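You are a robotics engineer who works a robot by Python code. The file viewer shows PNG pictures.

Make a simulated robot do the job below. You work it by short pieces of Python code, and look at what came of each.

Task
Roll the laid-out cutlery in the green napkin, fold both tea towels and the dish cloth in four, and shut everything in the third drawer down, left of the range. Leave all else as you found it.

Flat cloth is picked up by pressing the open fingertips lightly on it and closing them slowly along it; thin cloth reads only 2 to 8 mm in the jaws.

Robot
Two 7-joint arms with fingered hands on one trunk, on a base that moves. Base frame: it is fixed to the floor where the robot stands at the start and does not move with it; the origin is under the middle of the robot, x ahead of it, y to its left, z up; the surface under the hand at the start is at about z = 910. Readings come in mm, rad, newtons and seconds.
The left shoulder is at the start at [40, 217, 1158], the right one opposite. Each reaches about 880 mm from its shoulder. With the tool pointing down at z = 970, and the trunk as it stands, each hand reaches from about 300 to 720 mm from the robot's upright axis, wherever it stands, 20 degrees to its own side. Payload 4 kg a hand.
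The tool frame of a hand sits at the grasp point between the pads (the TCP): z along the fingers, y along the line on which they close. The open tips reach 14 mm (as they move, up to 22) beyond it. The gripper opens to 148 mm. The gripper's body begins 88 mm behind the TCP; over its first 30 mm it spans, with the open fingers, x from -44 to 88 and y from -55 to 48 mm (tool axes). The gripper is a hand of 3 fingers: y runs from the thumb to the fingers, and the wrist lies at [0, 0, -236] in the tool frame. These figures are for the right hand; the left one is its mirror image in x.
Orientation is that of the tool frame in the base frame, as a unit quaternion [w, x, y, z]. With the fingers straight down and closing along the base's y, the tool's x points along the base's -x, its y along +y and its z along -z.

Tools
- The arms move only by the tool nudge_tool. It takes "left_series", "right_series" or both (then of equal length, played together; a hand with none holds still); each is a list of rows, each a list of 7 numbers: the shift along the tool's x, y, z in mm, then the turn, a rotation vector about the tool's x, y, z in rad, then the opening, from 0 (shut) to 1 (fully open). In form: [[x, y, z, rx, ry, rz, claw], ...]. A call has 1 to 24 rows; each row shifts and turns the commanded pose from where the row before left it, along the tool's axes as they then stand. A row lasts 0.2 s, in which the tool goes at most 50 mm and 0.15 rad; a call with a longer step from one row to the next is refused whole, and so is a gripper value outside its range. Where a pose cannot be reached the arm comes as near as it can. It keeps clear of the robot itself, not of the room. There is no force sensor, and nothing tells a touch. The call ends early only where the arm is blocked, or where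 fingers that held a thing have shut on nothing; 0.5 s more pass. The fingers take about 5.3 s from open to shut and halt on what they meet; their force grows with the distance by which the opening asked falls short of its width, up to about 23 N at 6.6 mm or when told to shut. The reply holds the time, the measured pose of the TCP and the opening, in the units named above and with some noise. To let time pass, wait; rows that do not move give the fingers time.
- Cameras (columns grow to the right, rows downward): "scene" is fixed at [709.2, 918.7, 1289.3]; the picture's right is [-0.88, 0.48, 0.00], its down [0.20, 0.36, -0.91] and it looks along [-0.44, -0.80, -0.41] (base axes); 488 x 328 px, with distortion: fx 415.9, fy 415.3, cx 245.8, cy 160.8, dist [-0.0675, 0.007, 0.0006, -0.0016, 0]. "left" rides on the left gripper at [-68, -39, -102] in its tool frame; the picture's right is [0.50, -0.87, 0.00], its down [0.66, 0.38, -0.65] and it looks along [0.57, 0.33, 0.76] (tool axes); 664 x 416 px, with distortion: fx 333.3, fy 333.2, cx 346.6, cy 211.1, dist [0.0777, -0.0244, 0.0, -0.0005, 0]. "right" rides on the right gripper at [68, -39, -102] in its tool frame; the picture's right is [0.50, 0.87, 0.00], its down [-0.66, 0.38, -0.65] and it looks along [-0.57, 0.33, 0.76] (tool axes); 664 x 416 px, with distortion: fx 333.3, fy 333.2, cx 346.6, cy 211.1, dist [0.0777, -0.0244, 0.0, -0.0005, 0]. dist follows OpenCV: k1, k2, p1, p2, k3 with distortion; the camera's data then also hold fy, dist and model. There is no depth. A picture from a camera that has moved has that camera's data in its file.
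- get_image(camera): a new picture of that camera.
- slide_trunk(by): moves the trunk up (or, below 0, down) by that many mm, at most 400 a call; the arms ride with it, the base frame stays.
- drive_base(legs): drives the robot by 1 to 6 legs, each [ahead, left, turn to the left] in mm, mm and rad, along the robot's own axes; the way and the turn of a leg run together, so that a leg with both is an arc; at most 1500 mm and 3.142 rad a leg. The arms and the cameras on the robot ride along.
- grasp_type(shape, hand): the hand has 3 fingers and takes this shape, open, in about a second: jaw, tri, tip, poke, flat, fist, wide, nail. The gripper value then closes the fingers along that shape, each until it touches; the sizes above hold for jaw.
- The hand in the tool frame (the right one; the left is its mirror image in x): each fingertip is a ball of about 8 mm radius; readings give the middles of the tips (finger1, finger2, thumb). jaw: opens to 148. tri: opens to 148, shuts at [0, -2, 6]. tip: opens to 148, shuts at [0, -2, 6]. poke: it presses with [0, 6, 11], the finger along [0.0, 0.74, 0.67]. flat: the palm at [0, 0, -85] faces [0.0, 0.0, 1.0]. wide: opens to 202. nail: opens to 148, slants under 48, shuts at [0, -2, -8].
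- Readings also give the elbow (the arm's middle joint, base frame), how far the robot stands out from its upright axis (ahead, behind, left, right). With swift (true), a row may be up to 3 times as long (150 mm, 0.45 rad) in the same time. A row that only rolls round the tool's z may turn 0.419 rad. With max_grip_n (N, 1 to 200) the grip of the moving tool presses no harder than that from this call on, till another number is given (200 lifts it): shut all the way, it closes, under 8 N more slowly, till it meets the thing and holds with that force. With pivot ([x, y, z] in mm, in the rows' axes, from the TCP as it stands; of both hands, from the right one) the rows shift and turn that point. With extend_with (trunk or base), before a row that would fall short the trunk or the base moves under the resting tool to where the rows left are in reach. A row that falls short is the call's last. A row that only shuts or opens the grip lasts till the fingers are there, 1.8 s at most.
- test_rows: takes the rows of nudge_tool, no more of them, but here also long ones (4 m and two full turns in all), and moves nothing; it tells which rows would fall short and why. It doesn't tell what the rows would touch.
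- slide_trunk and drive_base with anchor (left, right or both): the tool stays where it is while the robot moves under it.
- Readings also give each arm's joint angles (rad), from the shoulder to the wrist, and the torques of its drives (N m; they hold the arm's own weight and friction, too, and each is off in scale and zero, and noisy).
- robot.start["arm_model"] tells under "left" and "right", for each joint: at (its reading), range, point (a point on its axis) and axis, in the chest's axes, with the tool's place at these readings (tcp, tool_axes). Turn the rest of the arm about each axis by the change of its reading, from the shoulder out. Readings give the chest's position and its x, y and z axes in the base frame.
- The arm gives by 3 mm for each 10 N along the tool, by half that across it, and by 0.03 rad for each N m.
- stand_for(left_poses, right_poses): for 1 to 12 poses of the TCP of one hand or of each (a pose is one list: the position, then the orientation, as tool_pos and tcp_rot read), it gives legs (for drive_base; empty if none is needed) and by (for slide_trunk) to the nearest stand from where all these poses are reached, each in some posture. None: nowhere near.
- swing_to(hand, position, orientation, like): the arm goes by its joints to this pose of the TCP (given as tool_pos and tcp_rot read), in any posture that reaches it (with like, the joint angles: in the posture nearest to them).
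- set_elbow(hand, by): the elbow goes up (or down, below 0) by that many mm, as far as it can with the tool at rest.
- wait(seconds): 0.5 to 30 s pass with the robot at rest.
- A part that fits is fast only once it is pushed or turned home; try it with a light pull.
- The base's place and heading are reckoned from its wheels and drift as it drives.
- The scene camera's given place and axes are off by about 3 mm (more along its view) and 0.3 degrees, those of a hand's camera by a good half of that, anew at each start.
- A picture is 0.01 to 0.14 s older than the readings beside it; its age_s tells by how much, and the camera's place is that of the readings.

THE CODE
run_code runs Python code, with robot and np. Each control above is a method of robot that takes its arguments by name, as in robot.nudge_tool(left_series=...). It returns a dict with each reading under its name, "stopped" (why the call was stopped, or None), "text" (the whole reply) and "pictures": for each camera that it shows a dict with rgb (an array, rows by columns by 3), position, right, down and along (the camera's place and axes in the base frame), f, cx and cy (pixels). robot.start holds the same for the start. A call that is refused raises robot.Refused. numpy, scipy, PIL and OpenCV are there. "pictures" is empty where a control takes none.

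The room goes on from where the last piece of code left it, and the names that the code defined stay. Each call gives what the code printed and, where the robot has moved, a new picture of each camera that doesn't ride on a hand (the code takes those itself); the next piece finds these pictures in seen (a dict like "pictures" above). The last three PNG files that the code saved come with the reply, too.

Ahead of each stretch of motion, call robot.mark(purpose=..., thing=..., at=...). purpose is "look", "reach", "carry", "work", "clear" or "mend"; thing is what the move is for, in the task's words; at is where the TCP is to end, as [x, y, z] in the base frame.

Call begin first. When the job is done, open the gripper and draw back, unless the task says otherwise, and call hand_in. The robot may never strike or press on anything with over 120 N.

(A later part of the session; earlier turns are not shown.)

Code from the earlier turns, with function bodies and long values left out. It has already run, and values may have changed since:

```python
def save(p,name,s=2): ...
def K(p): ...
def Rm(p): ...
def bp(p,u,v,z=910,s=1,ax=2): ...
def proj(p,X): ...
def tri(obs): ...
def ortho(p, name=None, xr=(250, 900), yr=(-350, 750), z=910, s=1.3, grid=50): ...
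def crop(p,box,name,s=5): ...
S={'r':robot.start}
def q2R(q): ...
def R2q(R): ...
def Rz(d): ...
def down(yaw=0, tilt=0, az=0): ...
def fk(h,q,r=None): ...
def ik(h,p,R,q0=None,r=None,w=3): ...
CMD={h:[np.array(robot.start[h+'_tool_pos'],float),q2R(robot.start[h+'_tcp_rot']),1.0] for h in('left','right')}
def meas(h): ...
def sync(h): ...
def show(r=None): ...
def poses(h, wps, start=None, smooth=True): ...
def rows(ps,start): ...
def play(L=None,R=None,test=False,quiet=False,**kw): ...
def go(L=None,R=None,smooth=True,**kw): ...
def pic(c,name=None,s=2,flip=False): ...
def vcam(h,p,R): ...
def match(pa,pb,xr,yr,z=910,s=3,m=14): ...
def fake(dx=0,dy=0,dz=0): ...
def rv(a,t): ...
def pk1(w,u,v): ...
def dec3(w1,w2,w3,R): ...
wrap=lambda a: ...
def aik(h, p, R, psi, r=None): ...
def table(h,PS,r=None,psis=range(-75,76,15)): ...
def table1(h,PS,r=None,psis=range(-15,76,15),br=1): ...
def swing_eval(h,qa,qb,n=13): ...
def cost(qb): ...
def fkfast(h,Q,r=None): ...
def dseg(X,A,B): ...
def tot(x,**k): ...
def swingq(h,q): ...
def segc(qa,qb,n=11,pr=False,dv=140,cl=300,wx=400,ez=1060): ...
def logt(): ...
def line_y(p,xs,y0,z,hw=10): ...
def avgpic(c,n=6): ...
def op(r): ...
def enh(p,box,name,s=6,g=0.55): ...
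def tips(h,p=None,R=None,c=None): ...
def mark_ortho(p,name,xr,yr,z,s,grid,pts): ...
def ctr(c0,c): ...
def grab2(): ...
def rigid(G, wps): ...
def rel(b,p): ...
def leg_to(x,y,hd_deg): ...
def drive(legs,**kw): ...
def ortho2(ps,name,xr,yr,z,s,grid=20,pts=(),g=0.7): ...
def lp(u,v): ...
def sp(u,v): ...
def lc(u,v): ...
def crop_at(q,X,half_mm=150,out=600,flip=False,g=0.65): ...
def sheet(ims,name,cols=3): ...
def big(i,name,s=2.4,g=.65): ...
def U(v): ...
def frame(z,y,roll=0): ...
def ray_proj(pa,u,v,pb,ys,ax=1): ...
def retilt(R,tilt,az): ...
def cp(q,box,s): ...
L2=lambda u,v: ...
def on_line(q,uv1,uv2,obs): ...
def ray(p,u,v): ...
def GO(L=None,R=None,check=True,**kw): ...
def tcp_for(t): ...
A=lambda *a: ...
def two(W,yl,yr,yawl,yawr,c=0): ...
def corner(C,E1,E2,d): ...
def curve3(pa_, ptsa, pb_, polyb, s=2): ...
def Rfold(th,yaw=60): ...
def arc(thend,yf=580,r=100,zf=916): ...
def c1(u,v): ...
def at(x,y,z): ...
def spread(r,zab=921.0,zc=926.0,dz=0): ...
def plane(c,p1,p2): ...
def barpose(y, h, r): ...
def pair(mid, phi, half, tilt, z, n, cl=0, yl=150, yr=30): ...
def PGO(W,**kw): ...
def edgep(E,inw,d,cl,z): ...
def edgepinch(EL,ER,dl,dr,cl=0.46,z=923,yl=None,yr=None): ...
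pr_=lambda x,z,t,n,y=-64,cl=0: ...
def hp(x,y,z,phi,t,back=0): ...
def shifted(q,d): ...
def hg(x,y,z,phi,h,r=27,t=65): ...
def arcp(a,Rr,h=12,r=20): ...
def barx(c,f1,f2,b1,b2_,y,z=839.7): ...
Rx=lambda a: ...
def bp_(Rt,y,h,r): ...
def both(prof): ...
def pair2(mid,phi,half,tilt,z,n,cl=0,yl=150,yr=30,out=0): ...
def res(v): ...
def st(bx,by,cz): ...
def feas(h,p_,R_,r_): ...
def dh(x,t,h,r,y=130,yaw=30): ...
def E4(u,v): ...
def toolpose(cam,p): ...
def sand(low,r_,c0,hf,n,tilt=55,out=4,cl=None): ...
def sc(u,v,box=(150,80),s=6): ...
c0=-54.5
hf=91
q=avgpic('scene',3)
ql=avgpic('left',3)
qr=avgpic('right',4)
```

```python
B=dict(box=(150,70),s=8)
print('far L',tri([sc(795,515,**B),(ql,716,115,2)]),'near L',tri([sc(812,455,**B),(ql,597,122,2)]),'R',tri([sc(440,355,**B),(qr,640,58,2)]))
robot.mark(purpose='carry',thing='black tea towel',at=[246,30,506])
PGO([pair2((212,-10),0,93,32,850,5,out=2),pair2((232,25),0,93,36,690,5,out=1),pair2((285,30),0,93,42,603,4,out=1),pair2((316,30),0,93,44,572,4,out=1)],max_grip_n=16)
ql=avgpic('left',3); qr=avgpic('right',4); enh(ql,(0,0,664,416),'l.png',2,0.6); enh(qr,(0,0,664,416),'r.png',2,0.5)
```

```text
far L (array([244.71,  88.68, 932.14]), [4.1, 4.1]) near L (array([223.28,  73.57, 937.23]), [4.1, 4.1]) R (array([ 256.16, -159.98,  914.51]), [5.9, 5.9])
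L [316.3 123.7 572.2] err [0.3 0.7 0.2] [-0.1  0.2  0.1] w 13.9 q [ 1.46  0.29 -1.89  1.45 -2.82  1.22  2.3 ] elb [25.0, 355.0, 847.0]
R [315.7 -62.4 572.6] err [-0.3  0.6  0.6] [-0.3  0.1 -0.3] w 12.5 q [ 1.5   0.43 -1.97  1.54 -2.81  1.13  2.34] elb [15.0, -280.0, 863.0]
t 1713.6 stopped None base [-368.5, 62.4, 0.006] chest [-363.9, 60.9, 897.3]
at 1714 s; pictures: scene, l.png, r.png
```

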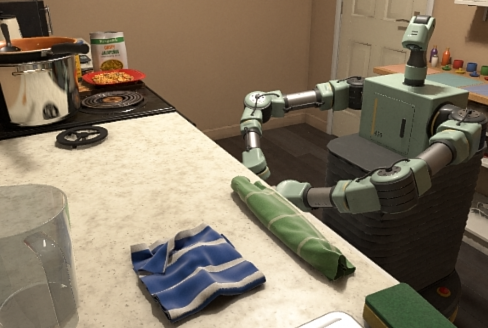

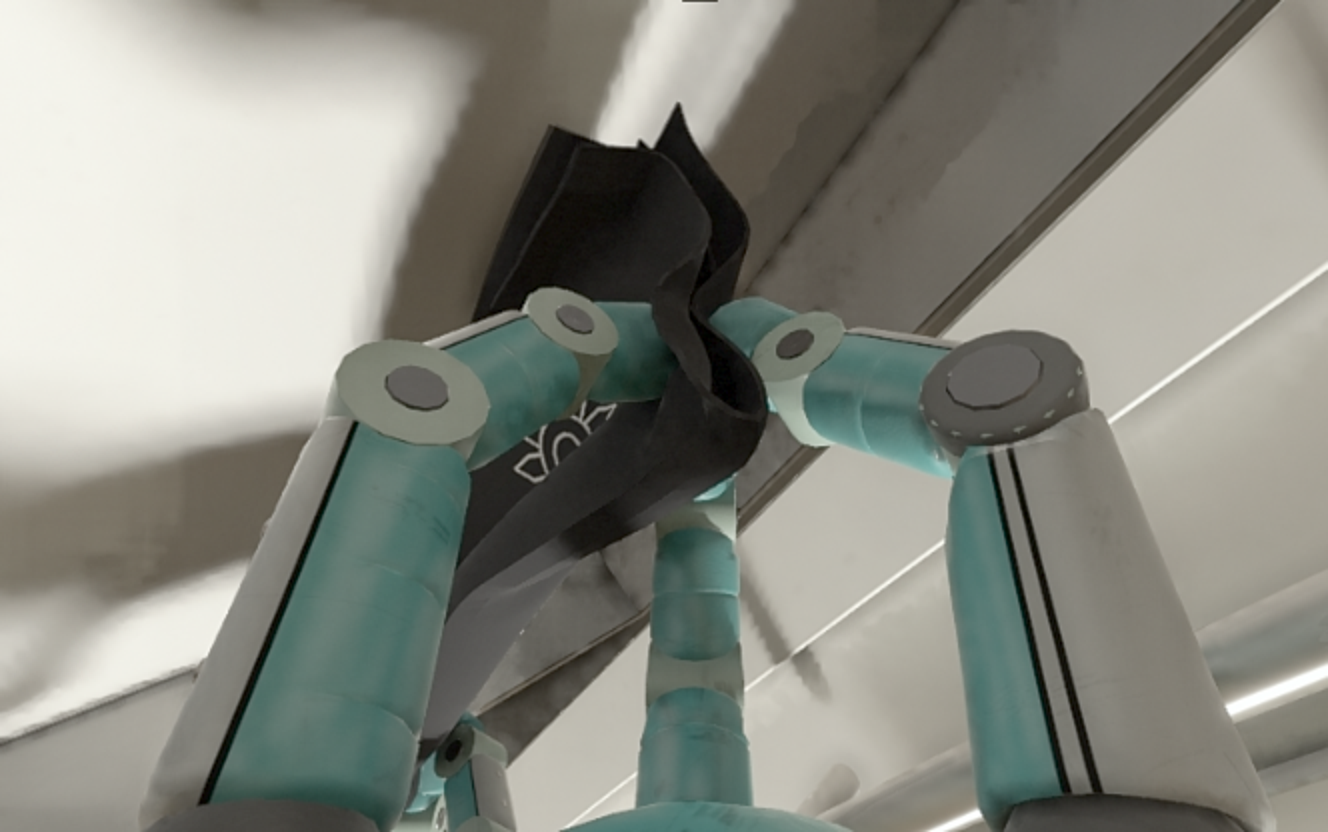

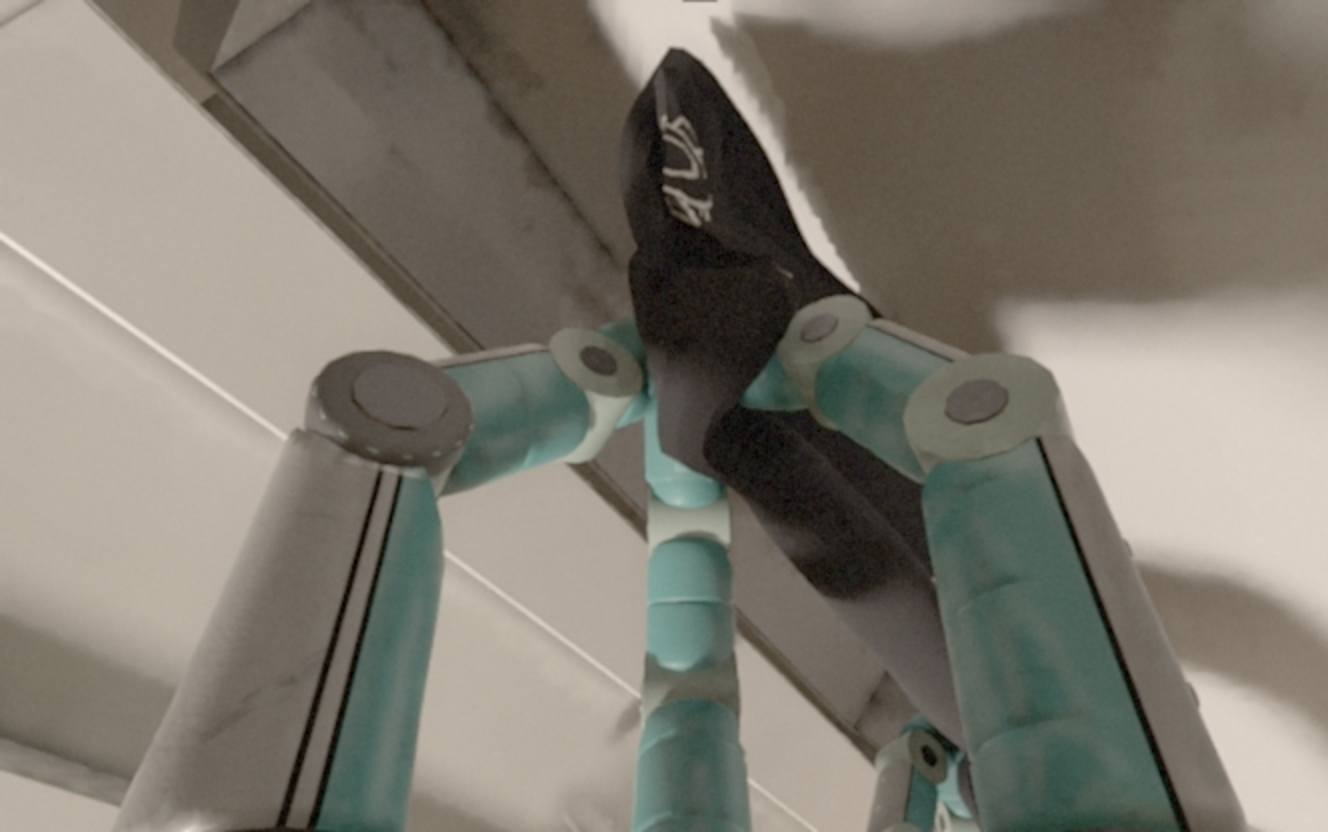

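```python
PGO([pair2((313,30),0,93,43,553,2,out=1),pair2((296,30),0,93,41,538,3,out=1),pair2((272,30),0,93,37,524,3,out=1),pair2((250,30),0,93,33,506,4,out=1)],max_grip_n=16)
ql=avgpic('left',3); qr=avgpic('right',4); enh(ql,(0,0,664,416),'l.png',2,0.6); enh(qr,(0,0,664,416),'r.png',2,0.5)
```

```text
L [249.9 123.3 506. ] err [-0.1  0.3  0. ] [-0.1  0.2  0.1] w 13.9 q [ 1.37  0.3  -1.9   1.52 -2.74  1.26  2.26] elb [17.0, 363.0, 818.0]
R [249.6 -62.8 507. ] err [-0.4  0.2  1. ] [-0.2  0.1 -0.1] w 12.5 q [ 1.43  0.45 -1.99  1.61 -2.71  1.16  2.31] elb [9.0, -287.0, 839.0]
t 1717.0 stopped None base [-368.5, 62.4, 0.006] chest [-364.1, 60.9, 897.4]
at 1717 s; pictures: scene, l.png, r.png
```

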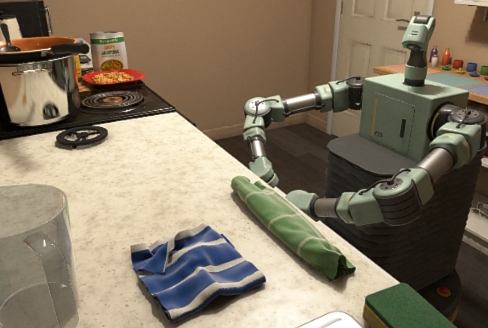

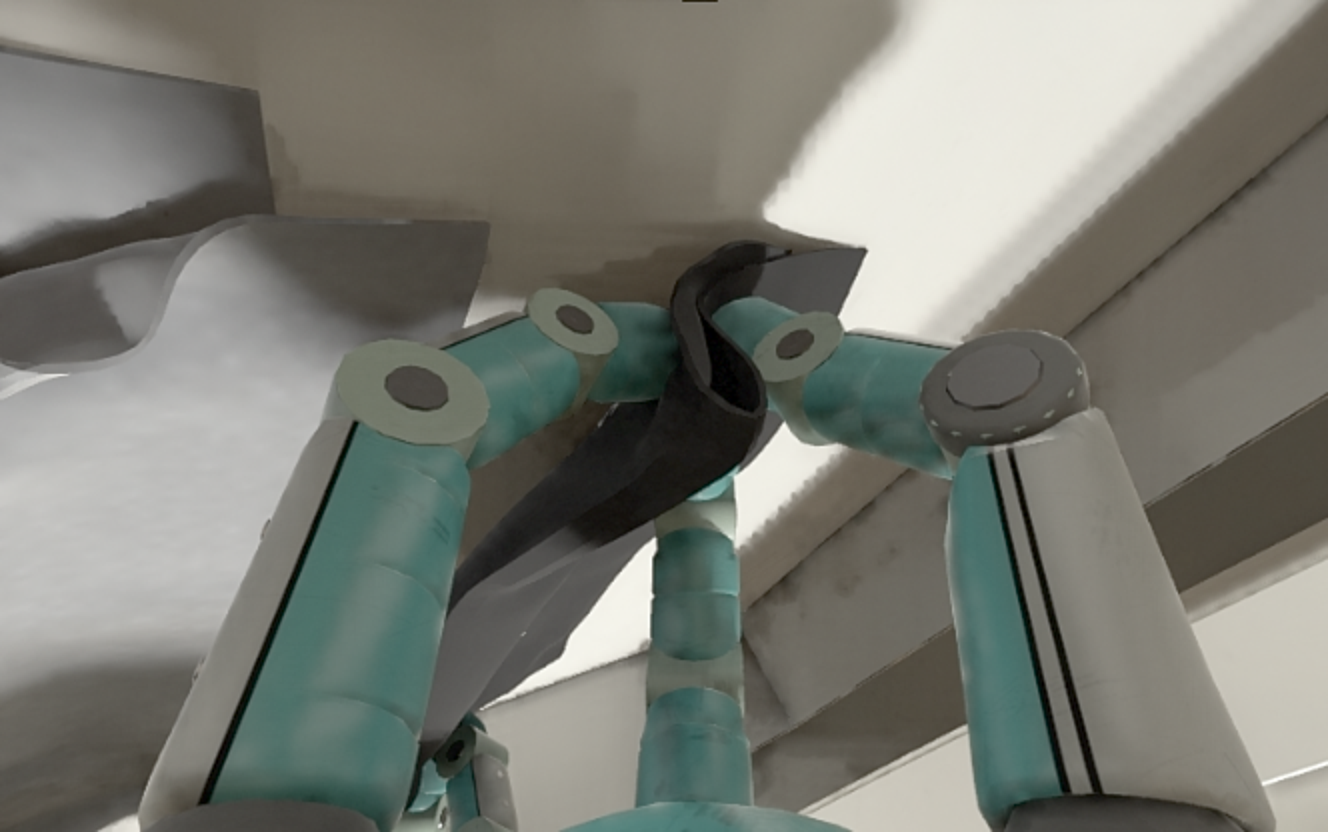

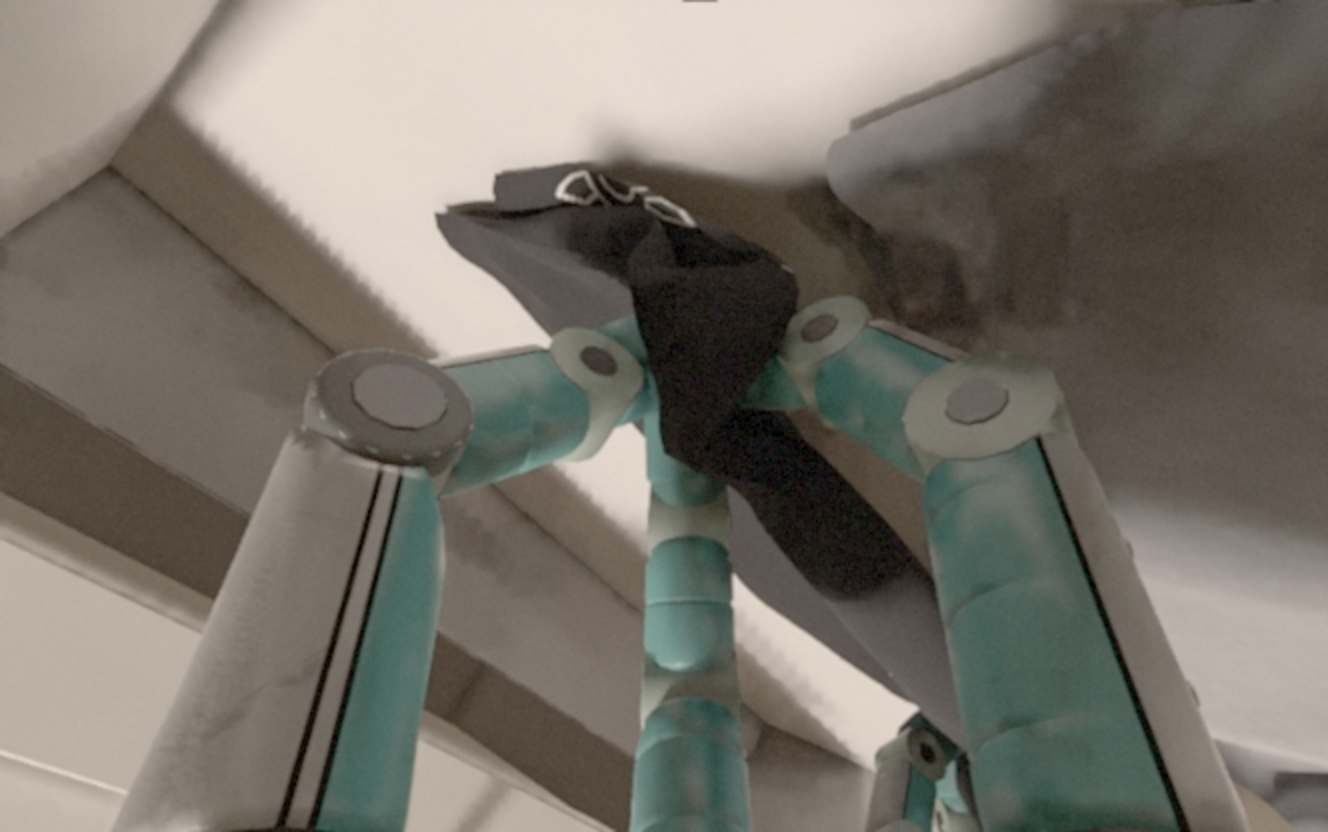

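```python
robot.mark(purpose='clear',thing='black tea towel',at=[170,60,680])
PGO([pair2((243,30),0,93,33,515,4,cl=0.2,out=1),pair2((230,30),0,93,32,527,4,cl=0.32,out=1),pair2((215,30),0,93,31,556,3,cl=0.34,out=1),pair2((185,45),0,110,20,670,4,cl=0.4,out=0)])
ql=avgpic('left',3); qr=avgpic('right',4); enh(ql,(0,0,664,416),'l.png',2,0.6); enh(qr,(0,0,664,416),'r.png',2,0.5)
ortho2([ql,qr],'o.png',(80,380),(-150,220),492,2,g=0.5)
```

```text
L [185.1 155.9 670.5] err [0.1 0.9 0.5] [ 0.1 -0.1  0.1] w 57.6 q [ 1.74  0.45 -1.83  1.82 -2.27  1.54  2.02] elb [7.0, 413.0, 950.0]
R [184.5 -64.7 671.3] err [-0.5  0.3  1.3] [ 0.1  0.  -0.1] w 58.6 q [ 1.81  0.53 -1.93  1.87 -2.21  1.43  2.04] elb [-4.0, -314.0, 968.0]
t 1720.6 stopped None base [-368.5, 62.5, 0.006] chest [-364.3, 61.0, 898.6]
at 1721 s; pictures: scene, l.png, r.png, o.png
```

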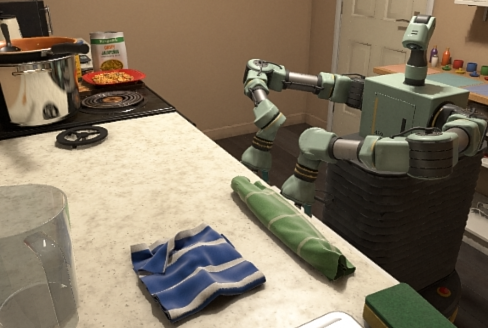

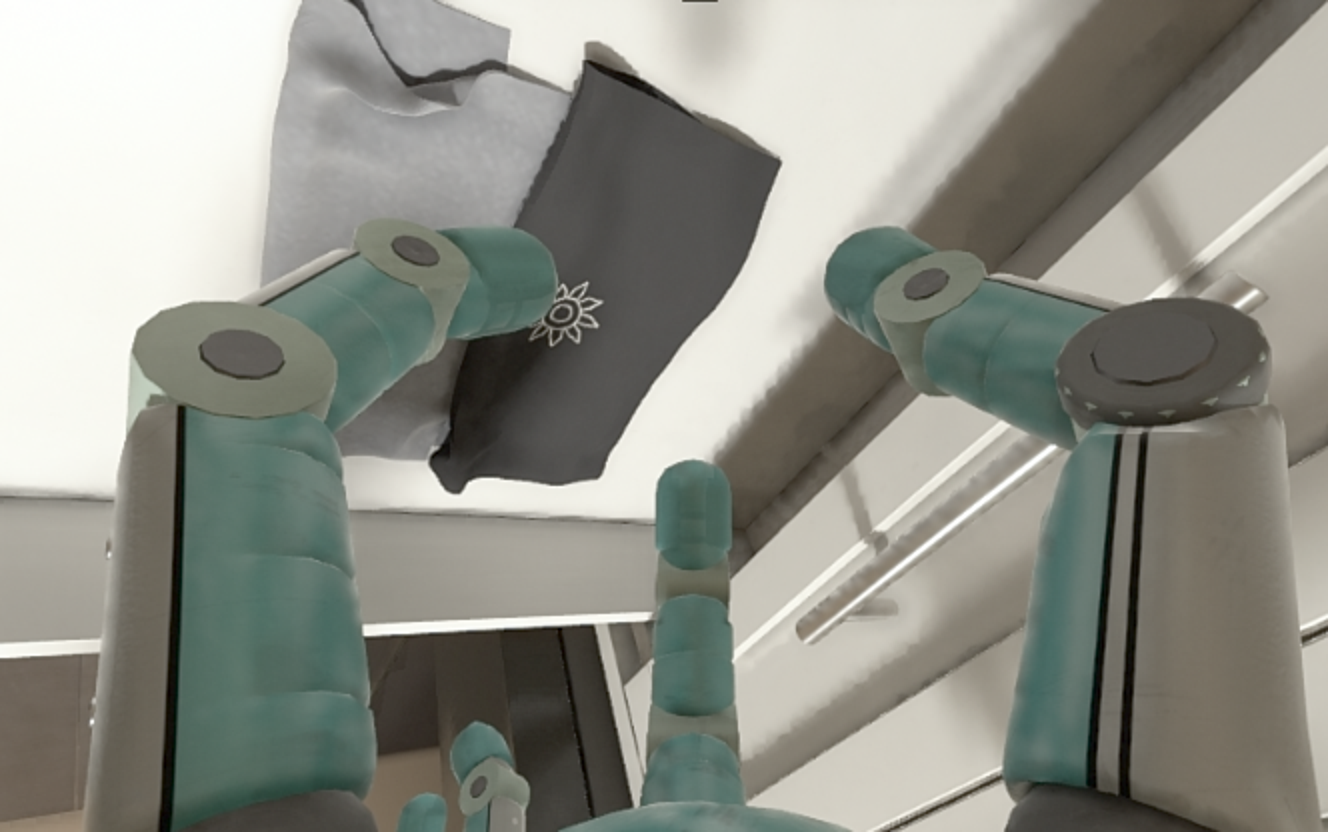

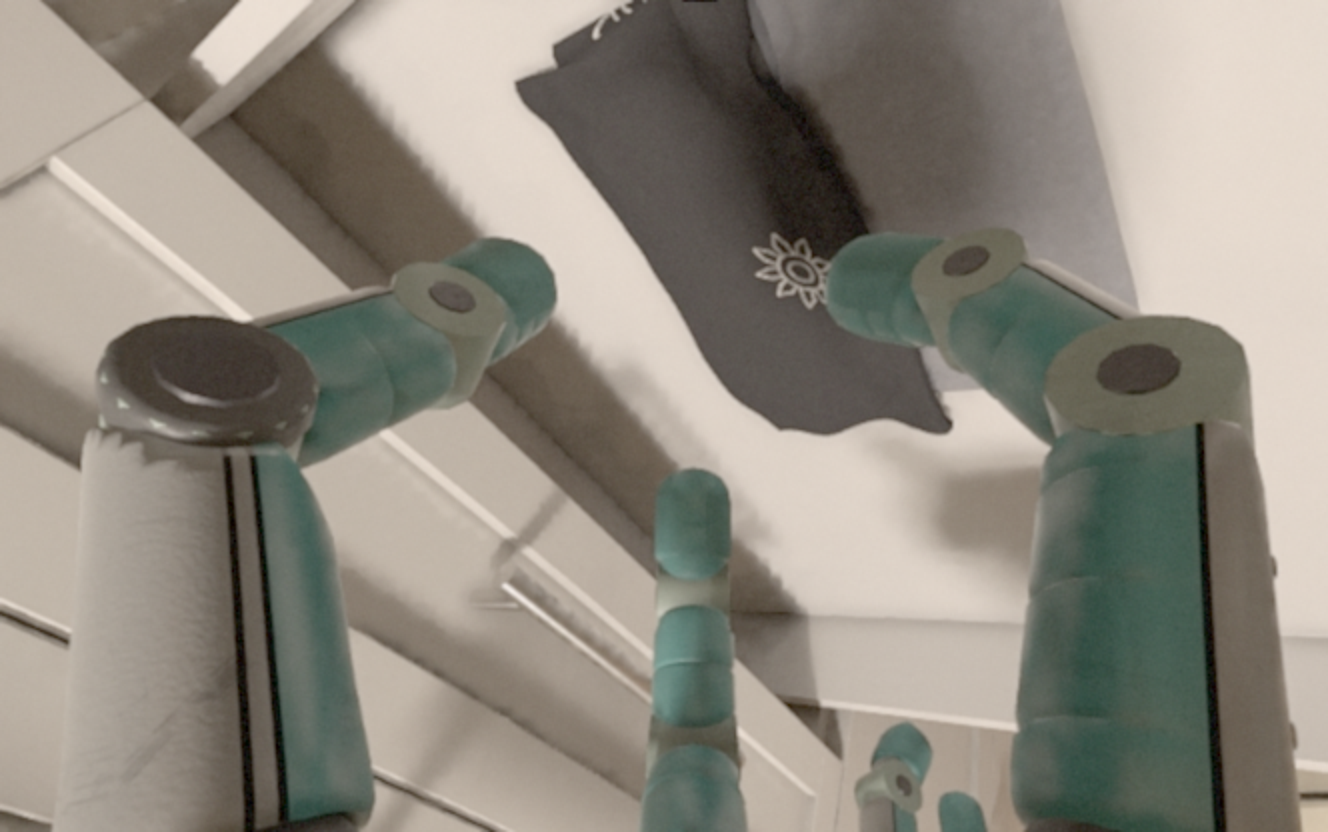

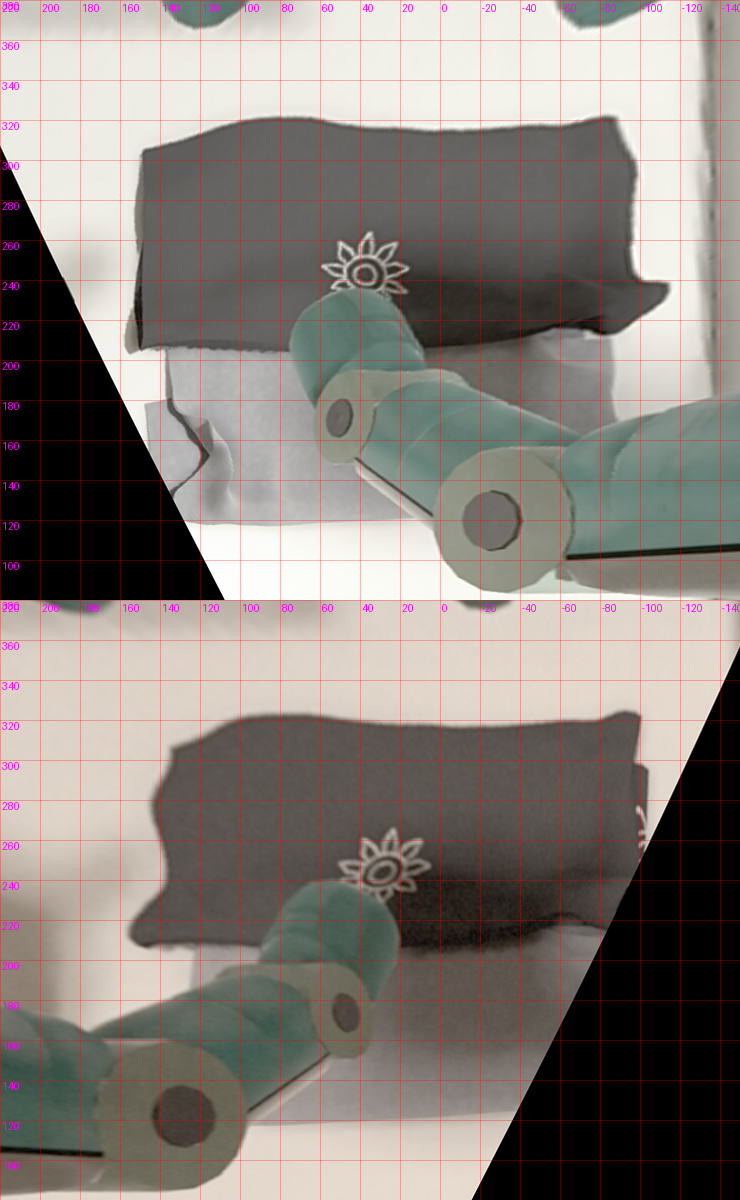

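```python
for bx in (-295,-280,-265):
    for cz in (1080,1160,1220):
        s_=st(bx,455,cz); o=[]
        for tl in (0,4):
            o.append([feas(h,A(383,y,925),down(yw,tl,0),s_) is not None for h,y,yw in (('left',588,180),('right',318,120))])
        print(bx,cz,o)
print(S['r']['stands out'])
# laying poses
for cz in (900,1000,1080):
    s_=st(-368,150,cz)
    print(cz,[(feas('left',A(x,285,z),down(180),s_),feas('right',A(x,15,z),down(120),s_)) for x,z in ((130,545),(80,500))])
q=avgpic('scene',3); enh(q,(300,100,488,328),'s.png',5,0.6)
print([np.round(proj(q,A(-368.5+dx,62.5+dy,z))).tolist() for dx,dy,z in ((210,165,760),(210,-165,760),(210,165,500))])
```

```text
-295 1080 [[False, False], [True, True]]
-295 1160 [[True, True], [True, True]]
-295 1220 [[False, False], [True, True]]
-280 1080 [[True, True], [True, True]]
-280 1160 [[True, True], [True, True]]
-280 1220 [[True, True], [True, True]]
-265 1080 [[True, True], [True, True]]
-265 1160 [[True, True], [True, True]]
-265 1220 [[True, True], [True, True]]
[590.0, 280.0, 420.0, 450.0]
900 [(((-20, np.float64(0.16), np.float64(-2.7), np.float64(1.9)), (50, np.float64(0.05), np.float64(-1.5), np.float64(2.5))), ((-20, np.float64(0.16), np.float64(-2.7), np.float64(-0.2)), (50, np.float64(0.05), np.float64(-1.5), np.float64(0.4)))), (((-20, np.float64(0.1), np.float64(-2.8), np.float64(2.0)), (40, np.float64(0.17), np.float64(-1.9), np.float64(2.7))), ((-20, np.float64(0.1), np.float64(-2.8), np.float64(-0.0)), (40, np.float64(0.17), np.float64(-1.9), np.float64(0.7))))]
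1000 [(((-20, np.float64(0.15), np.float64(-2.7), np.float64(2.0)), (40, np.float64(0.19), np.float64(-1.7), np.float64(2.5))), ((-20, np.float64(0.15), np.float64(-2.7), np.float64(-0.1)), (40, np.float64(0.19), np.float64(-1.7), np.float64(0.4)))), (((-20, np.float64(0.08), np.float64(-2.8), np.float64(2.1)), (40, np.float64(0.16), np.float64(-2.0), np.float64(2.8))), ((-20, np.float64(0.08), np.float64(-2.8), np.float64(-0.0)), (40, np.float64(0.15), np.float64(-2.0), np.float64(0.7))))]
1080 [(((-20, np.float64(0.17), np.float64(-2.7), np.float64(2.0)), (40, np.float64(0.18), np.float64(-1.7), np.float64(2.5))), ((-20, np.float64(0.17), np.float64(-2.7), np.float64(-0.1)), (40, np.float64(0.18), np.float64(-1.7), np.float64(0.4)))), (((-20, np.float64(0.12), np.float64(-2.7), np.float64(2.1)), (40, np.float64(0.15), np.float64(-1.9), np.float64(2.7))), ((-20, np.float64(0.12), np.float64(-2.7), np.float64(-0.0)), (40, np.float64(0.15), np.float64(-1.9), np.float64(0.6))))]
[[[397.0, 181.0]], [[323.0, 143.0]], [[384.0, 257.0]]]
at 1721 s; pictures: s.png
```

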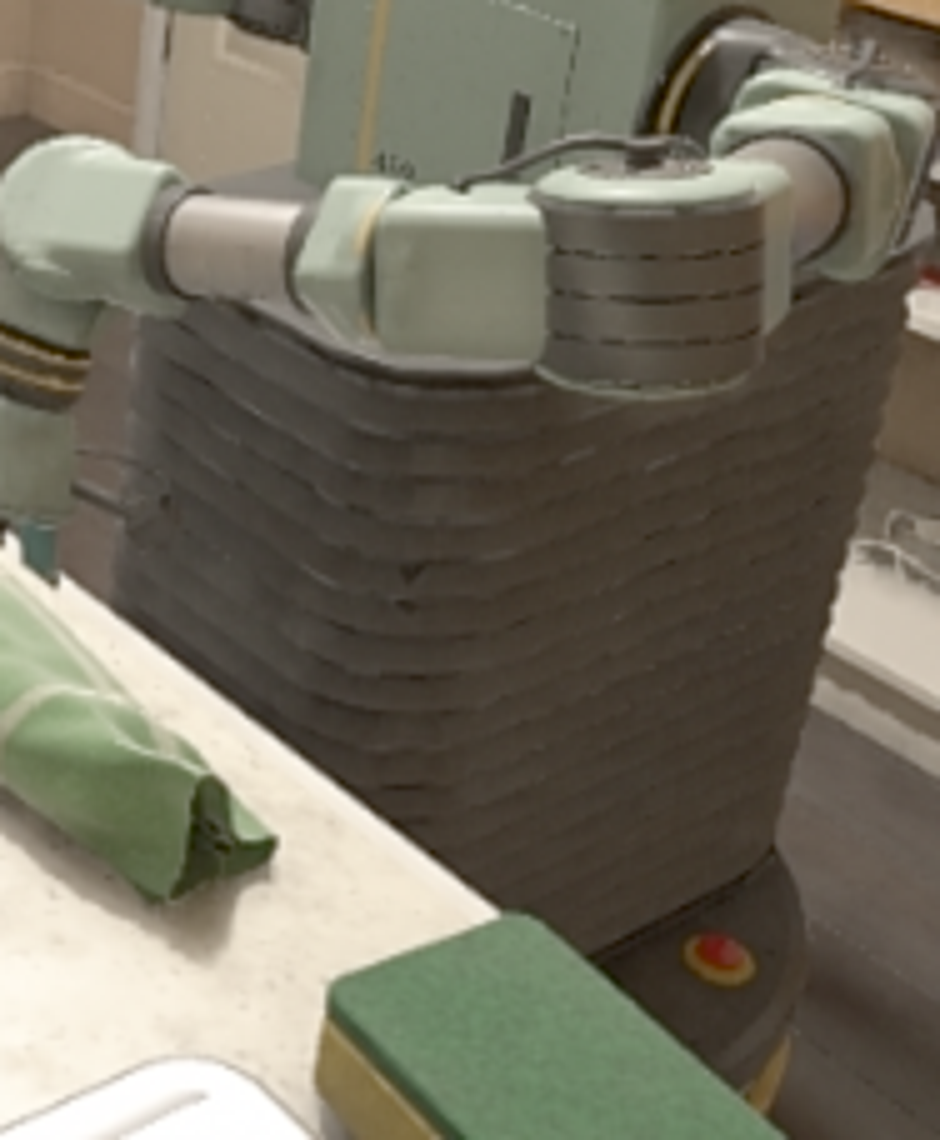

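```python
robot.mark(purpose='reach',thing='cutlery rolled in the green napkin',at=[378,452,1010])
GO(L=[(A(215,197,810),down(180),0.48,8)],R=[(A(215,-73,810),down(120),0.48,8)])
r=robot.slide_trunk(by=210); S['r']=r; sync('left'); sync('right')
b0=np.array(r['robot x, y, heading'])
l1=leg_to(-325,420,0)
r=drive([l1,[50,35,0]]); print(r.get('cut short'))
CMD['left'][2]=CMD['right'][2]=0.48
GO(L=[(A(376,586,1000),down(180),0.48,4)],R=[(A(376,318,1000),down(120),0.48,4)])
q=avgpic('scene',3); ql=avgpic('left',3); qr=avgpic('right',4); enh(ql,(0,0,664,416),'l.png',2,0.8); enh(qr,(0,0,664,416),'r.png',2,0.7)
ortho2([ql,qr],'o.png',(300,460),(260,640),928,2.5)
```

```text
L [215.6 197.8 810.8] err [0.6 0.8 0.8] [ 0.  -0.  -0.3] w 69.6 q [ 1.96  0.36 -1.79  1.2  -1.86  1.98  1.73] elb [-1.0, 379.0, 1025.0]
R [214.2 -71.7 811.3] err [-0.8  1.3  1.3] [ 0.2  0.  -0.2] w 70.6 q [ 2.06  0.33 -2.01  1.22 -1.61  1.8  -0.31] elb [-9.0, -247.0, 1056.0]
t 1723.6 stopped None base [-368.5, 62.4, 0.006] chest [-363.9, 61.1, 898.6]
L [ 305.8  575.9 1023. ] err [0. 0. 0.] [0. 0. 0.] w 69.6 q [ 1.96  0.36 -1.8   1.21 -1.85  1.97  1.73] elb [90.0, 760.0, 1238.0]
R [ 303.4  305.9 1023.9] err [0. 0. 0.] [0. 0. 0.] w 70.6 q [ 2.08  0.33 -2.04  1.23 -1.59  1.79 -0.31] elb [78.0, 133.0, 1270.0]
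t 1730.6 stopped None base [-281.6, 444.1, -0.0] chest [-273.6, 442.0, 1109.1]
None
L [376.9 586.3 998.6] err [ 0.9  0.3 -1.4] [-0.1  0.2 -0.1] w 69.6 q [ 1.87  0.16 -1.89  0.68 -1.84  2.    1.39] elb [113.0, 690.0, 1209.0]
R [376.7 318.6 998.8] err [ 0.7  0.6 -1.2] [ 0.1  0.1 -0. ] w 70.6 q [ 1.93  0.1  -2.1   0.66 -1.58  1.9  -0.67] elb [110.0, 216.0, 1222.0]
t 1732.6 stopped None base [-281.6, 444.0, -0.0] chest [-272.0, 442.6, 1109.1]
at 1733 s; pictures: scene, l.png, r.png, o.png
```

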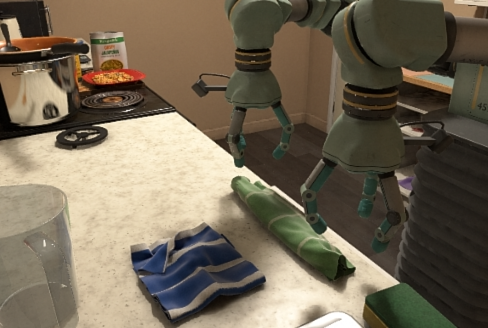

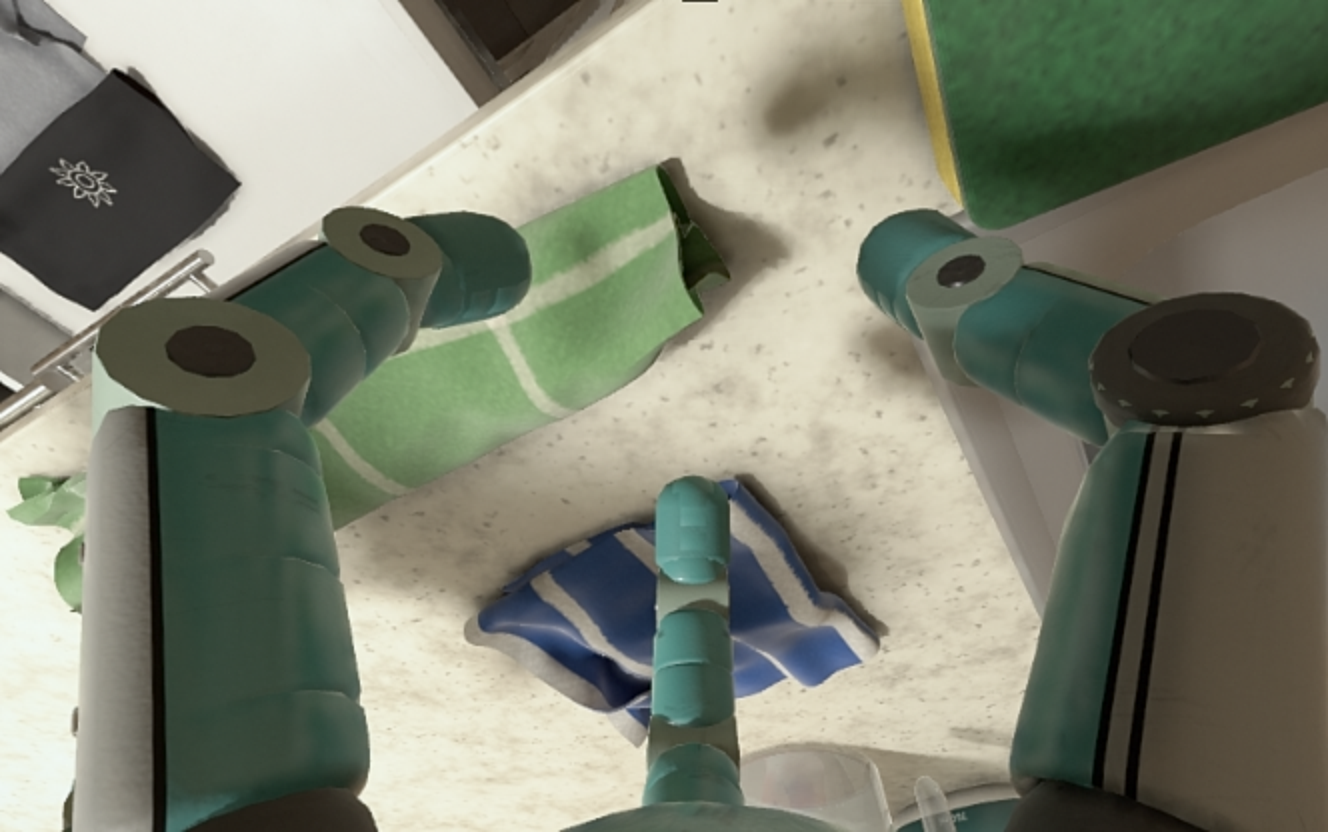

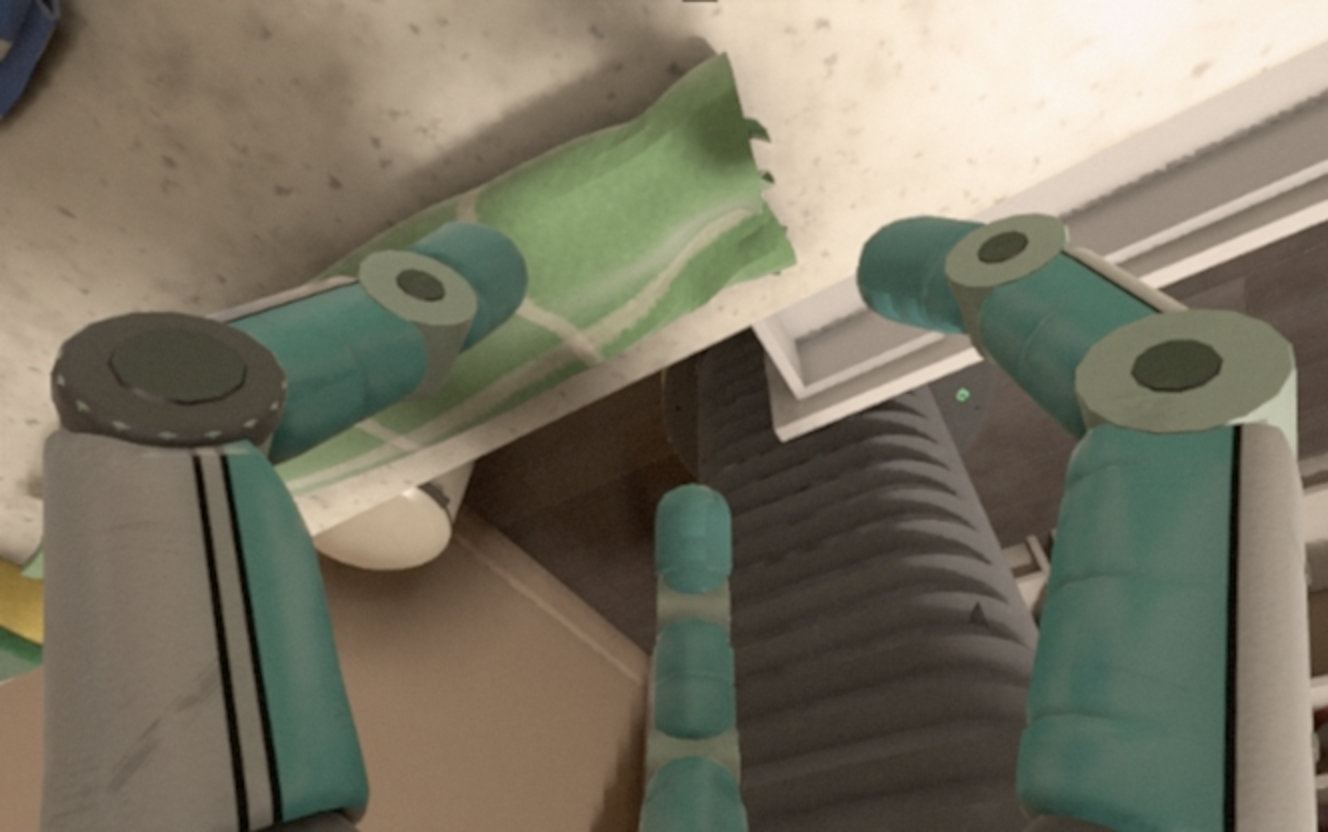

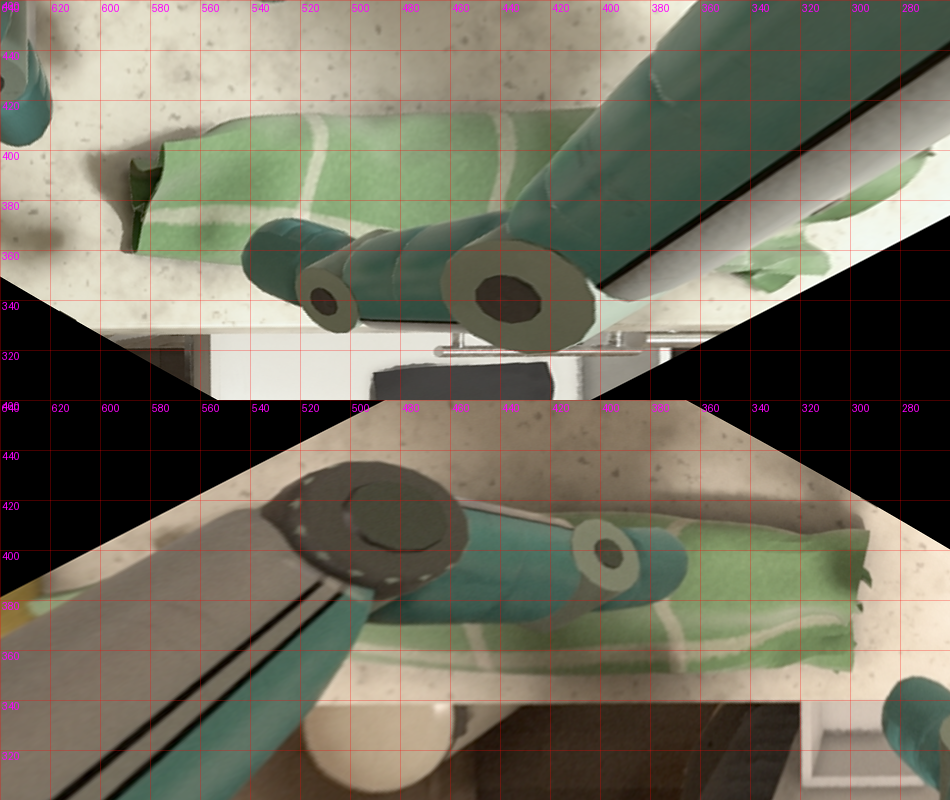

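```python
def sc1(u,v): return (q,u,v,1)
print('sponge corner',tri([(ql,975,228,2),sc1(366,297)]))
for z in (935,945): print(z,np.round(bp(ql,922,0,z,2)),np.round(bp(ql,962,205,z,2)))
print('sink rim',np.round(bp(ql,920,370,914,2)),np.round(bp(ql,1035,620,914,2)))
print('roll ends',tri([(ql,658,166,2),sc1(355,269)]),tri([(ql,728,278,2),sc1(333,280)]))
ql_dish=ql
enh(q,(110,205,280,328),'s.png',8,0.7); enh(ql,(220,220,460,390),'l.png',6,0.7)
```

```text
sponge corner (array([404.85, 654.06, 941.54]), [5.4, 5.4])
935 [356. 654. 935.] [404. 649. 935.]
945 [354. 652. 945.] [399. 648. 945.]
sink rim [467. 624. 914.] [640. 625. 914.]
roll ends (array([358.93, 588.99, 919.61]), [4.9, 4.9]) (array([398.07, 589.49, 917.72]), [5.1, 5.1])
at 1733 s; pictures: s.png, l.png
```

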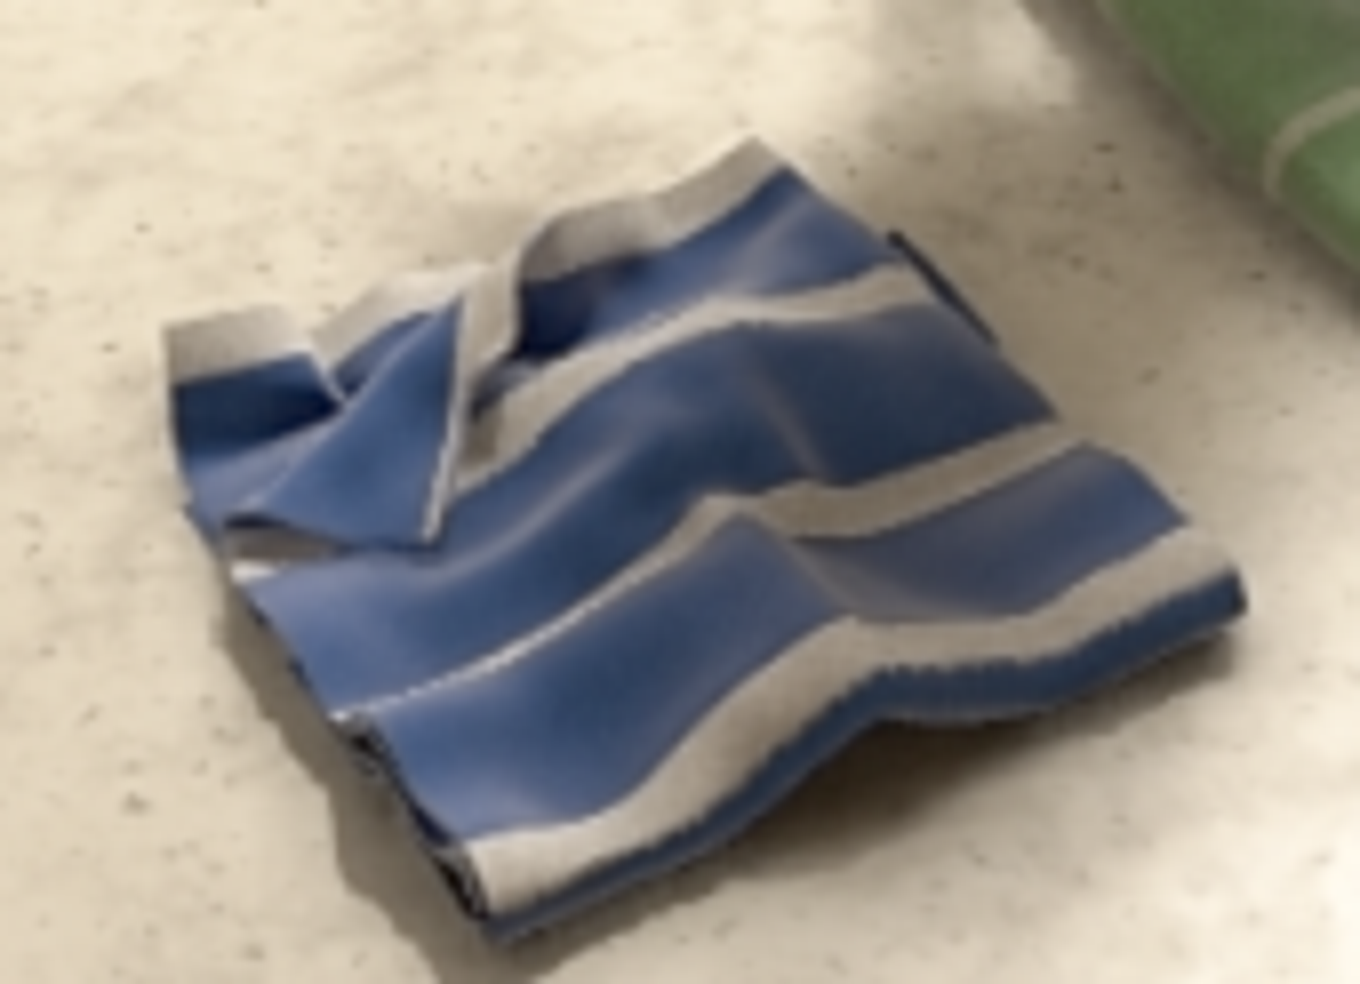

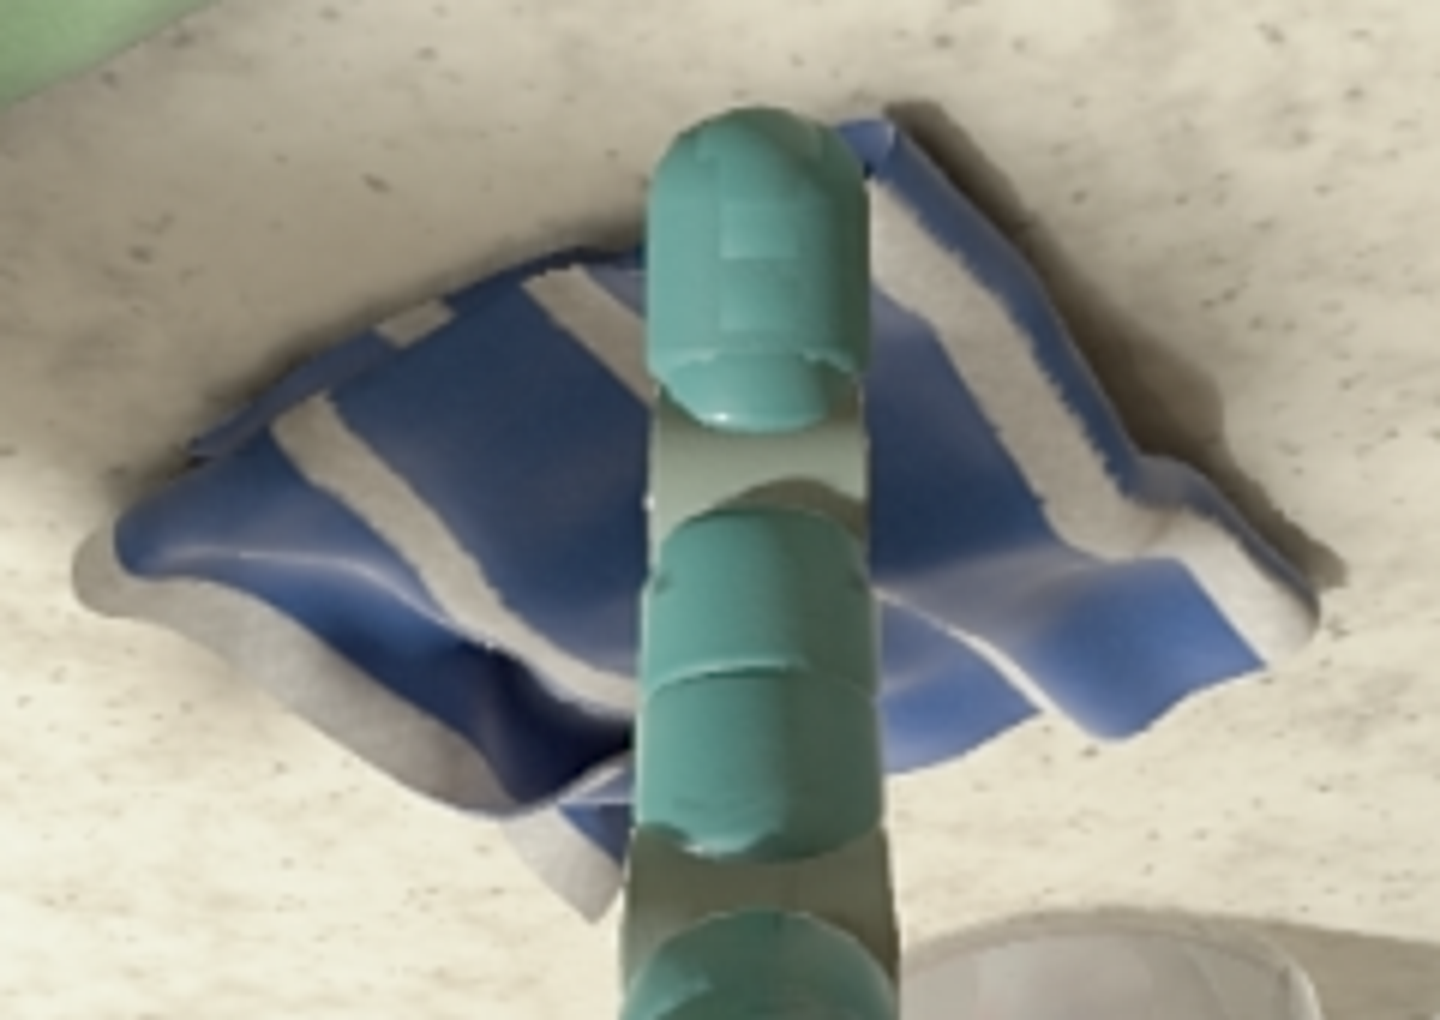

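```python
robot.mark(purpose='reach',thing='cutlery rolled in the green napkin',at=[382,440,926])
pl=A(383,570,0); pr=A(380.5,310,0); Z=lambda z:A(0,0,z)
GO(L=[(pl+Z(955),down(180),0.505,3),(pl+Z(927),down(180),0.505,4)],R=[(pr+Z(955),down(120),0.52,3),(pr+Z(927),down(120),0.52,4)],max_grip_n=14)
ql=avgpic('left',2); qr=avgpic('right',3); enh(ql,(0,0,664,416),'l.png',2,0.8); enh(qr,(0,0,664,416),'r.png',2,0.7)
```

```text
L [384.1 570.2 925.5] err [ 1.1  0.2 -1.5] [-0.1  0.2 -0.1] w 73.9 q [ 1.75  0.15 -1.86  0.7  -1.85  1.86  1.5 ] elb [123.0, 684.0, 1166.0]
R [381.2 309.8 925.8] err [ 0.7 -0.2 -1.2] [ 0.1  0.1 -0.1] w 76.6 q [ 1.82  0.15 -2.08  0.75 -1.59  1.74 -0.55] elb [119.0, 198.0, 1185.0]
t 1734.9 stopped None base [-281.6, 444.0, -0.0] chest [-271.9, 442.5, 1109.1]
at 1735 s; pictures: scene, l.png, r.png
```

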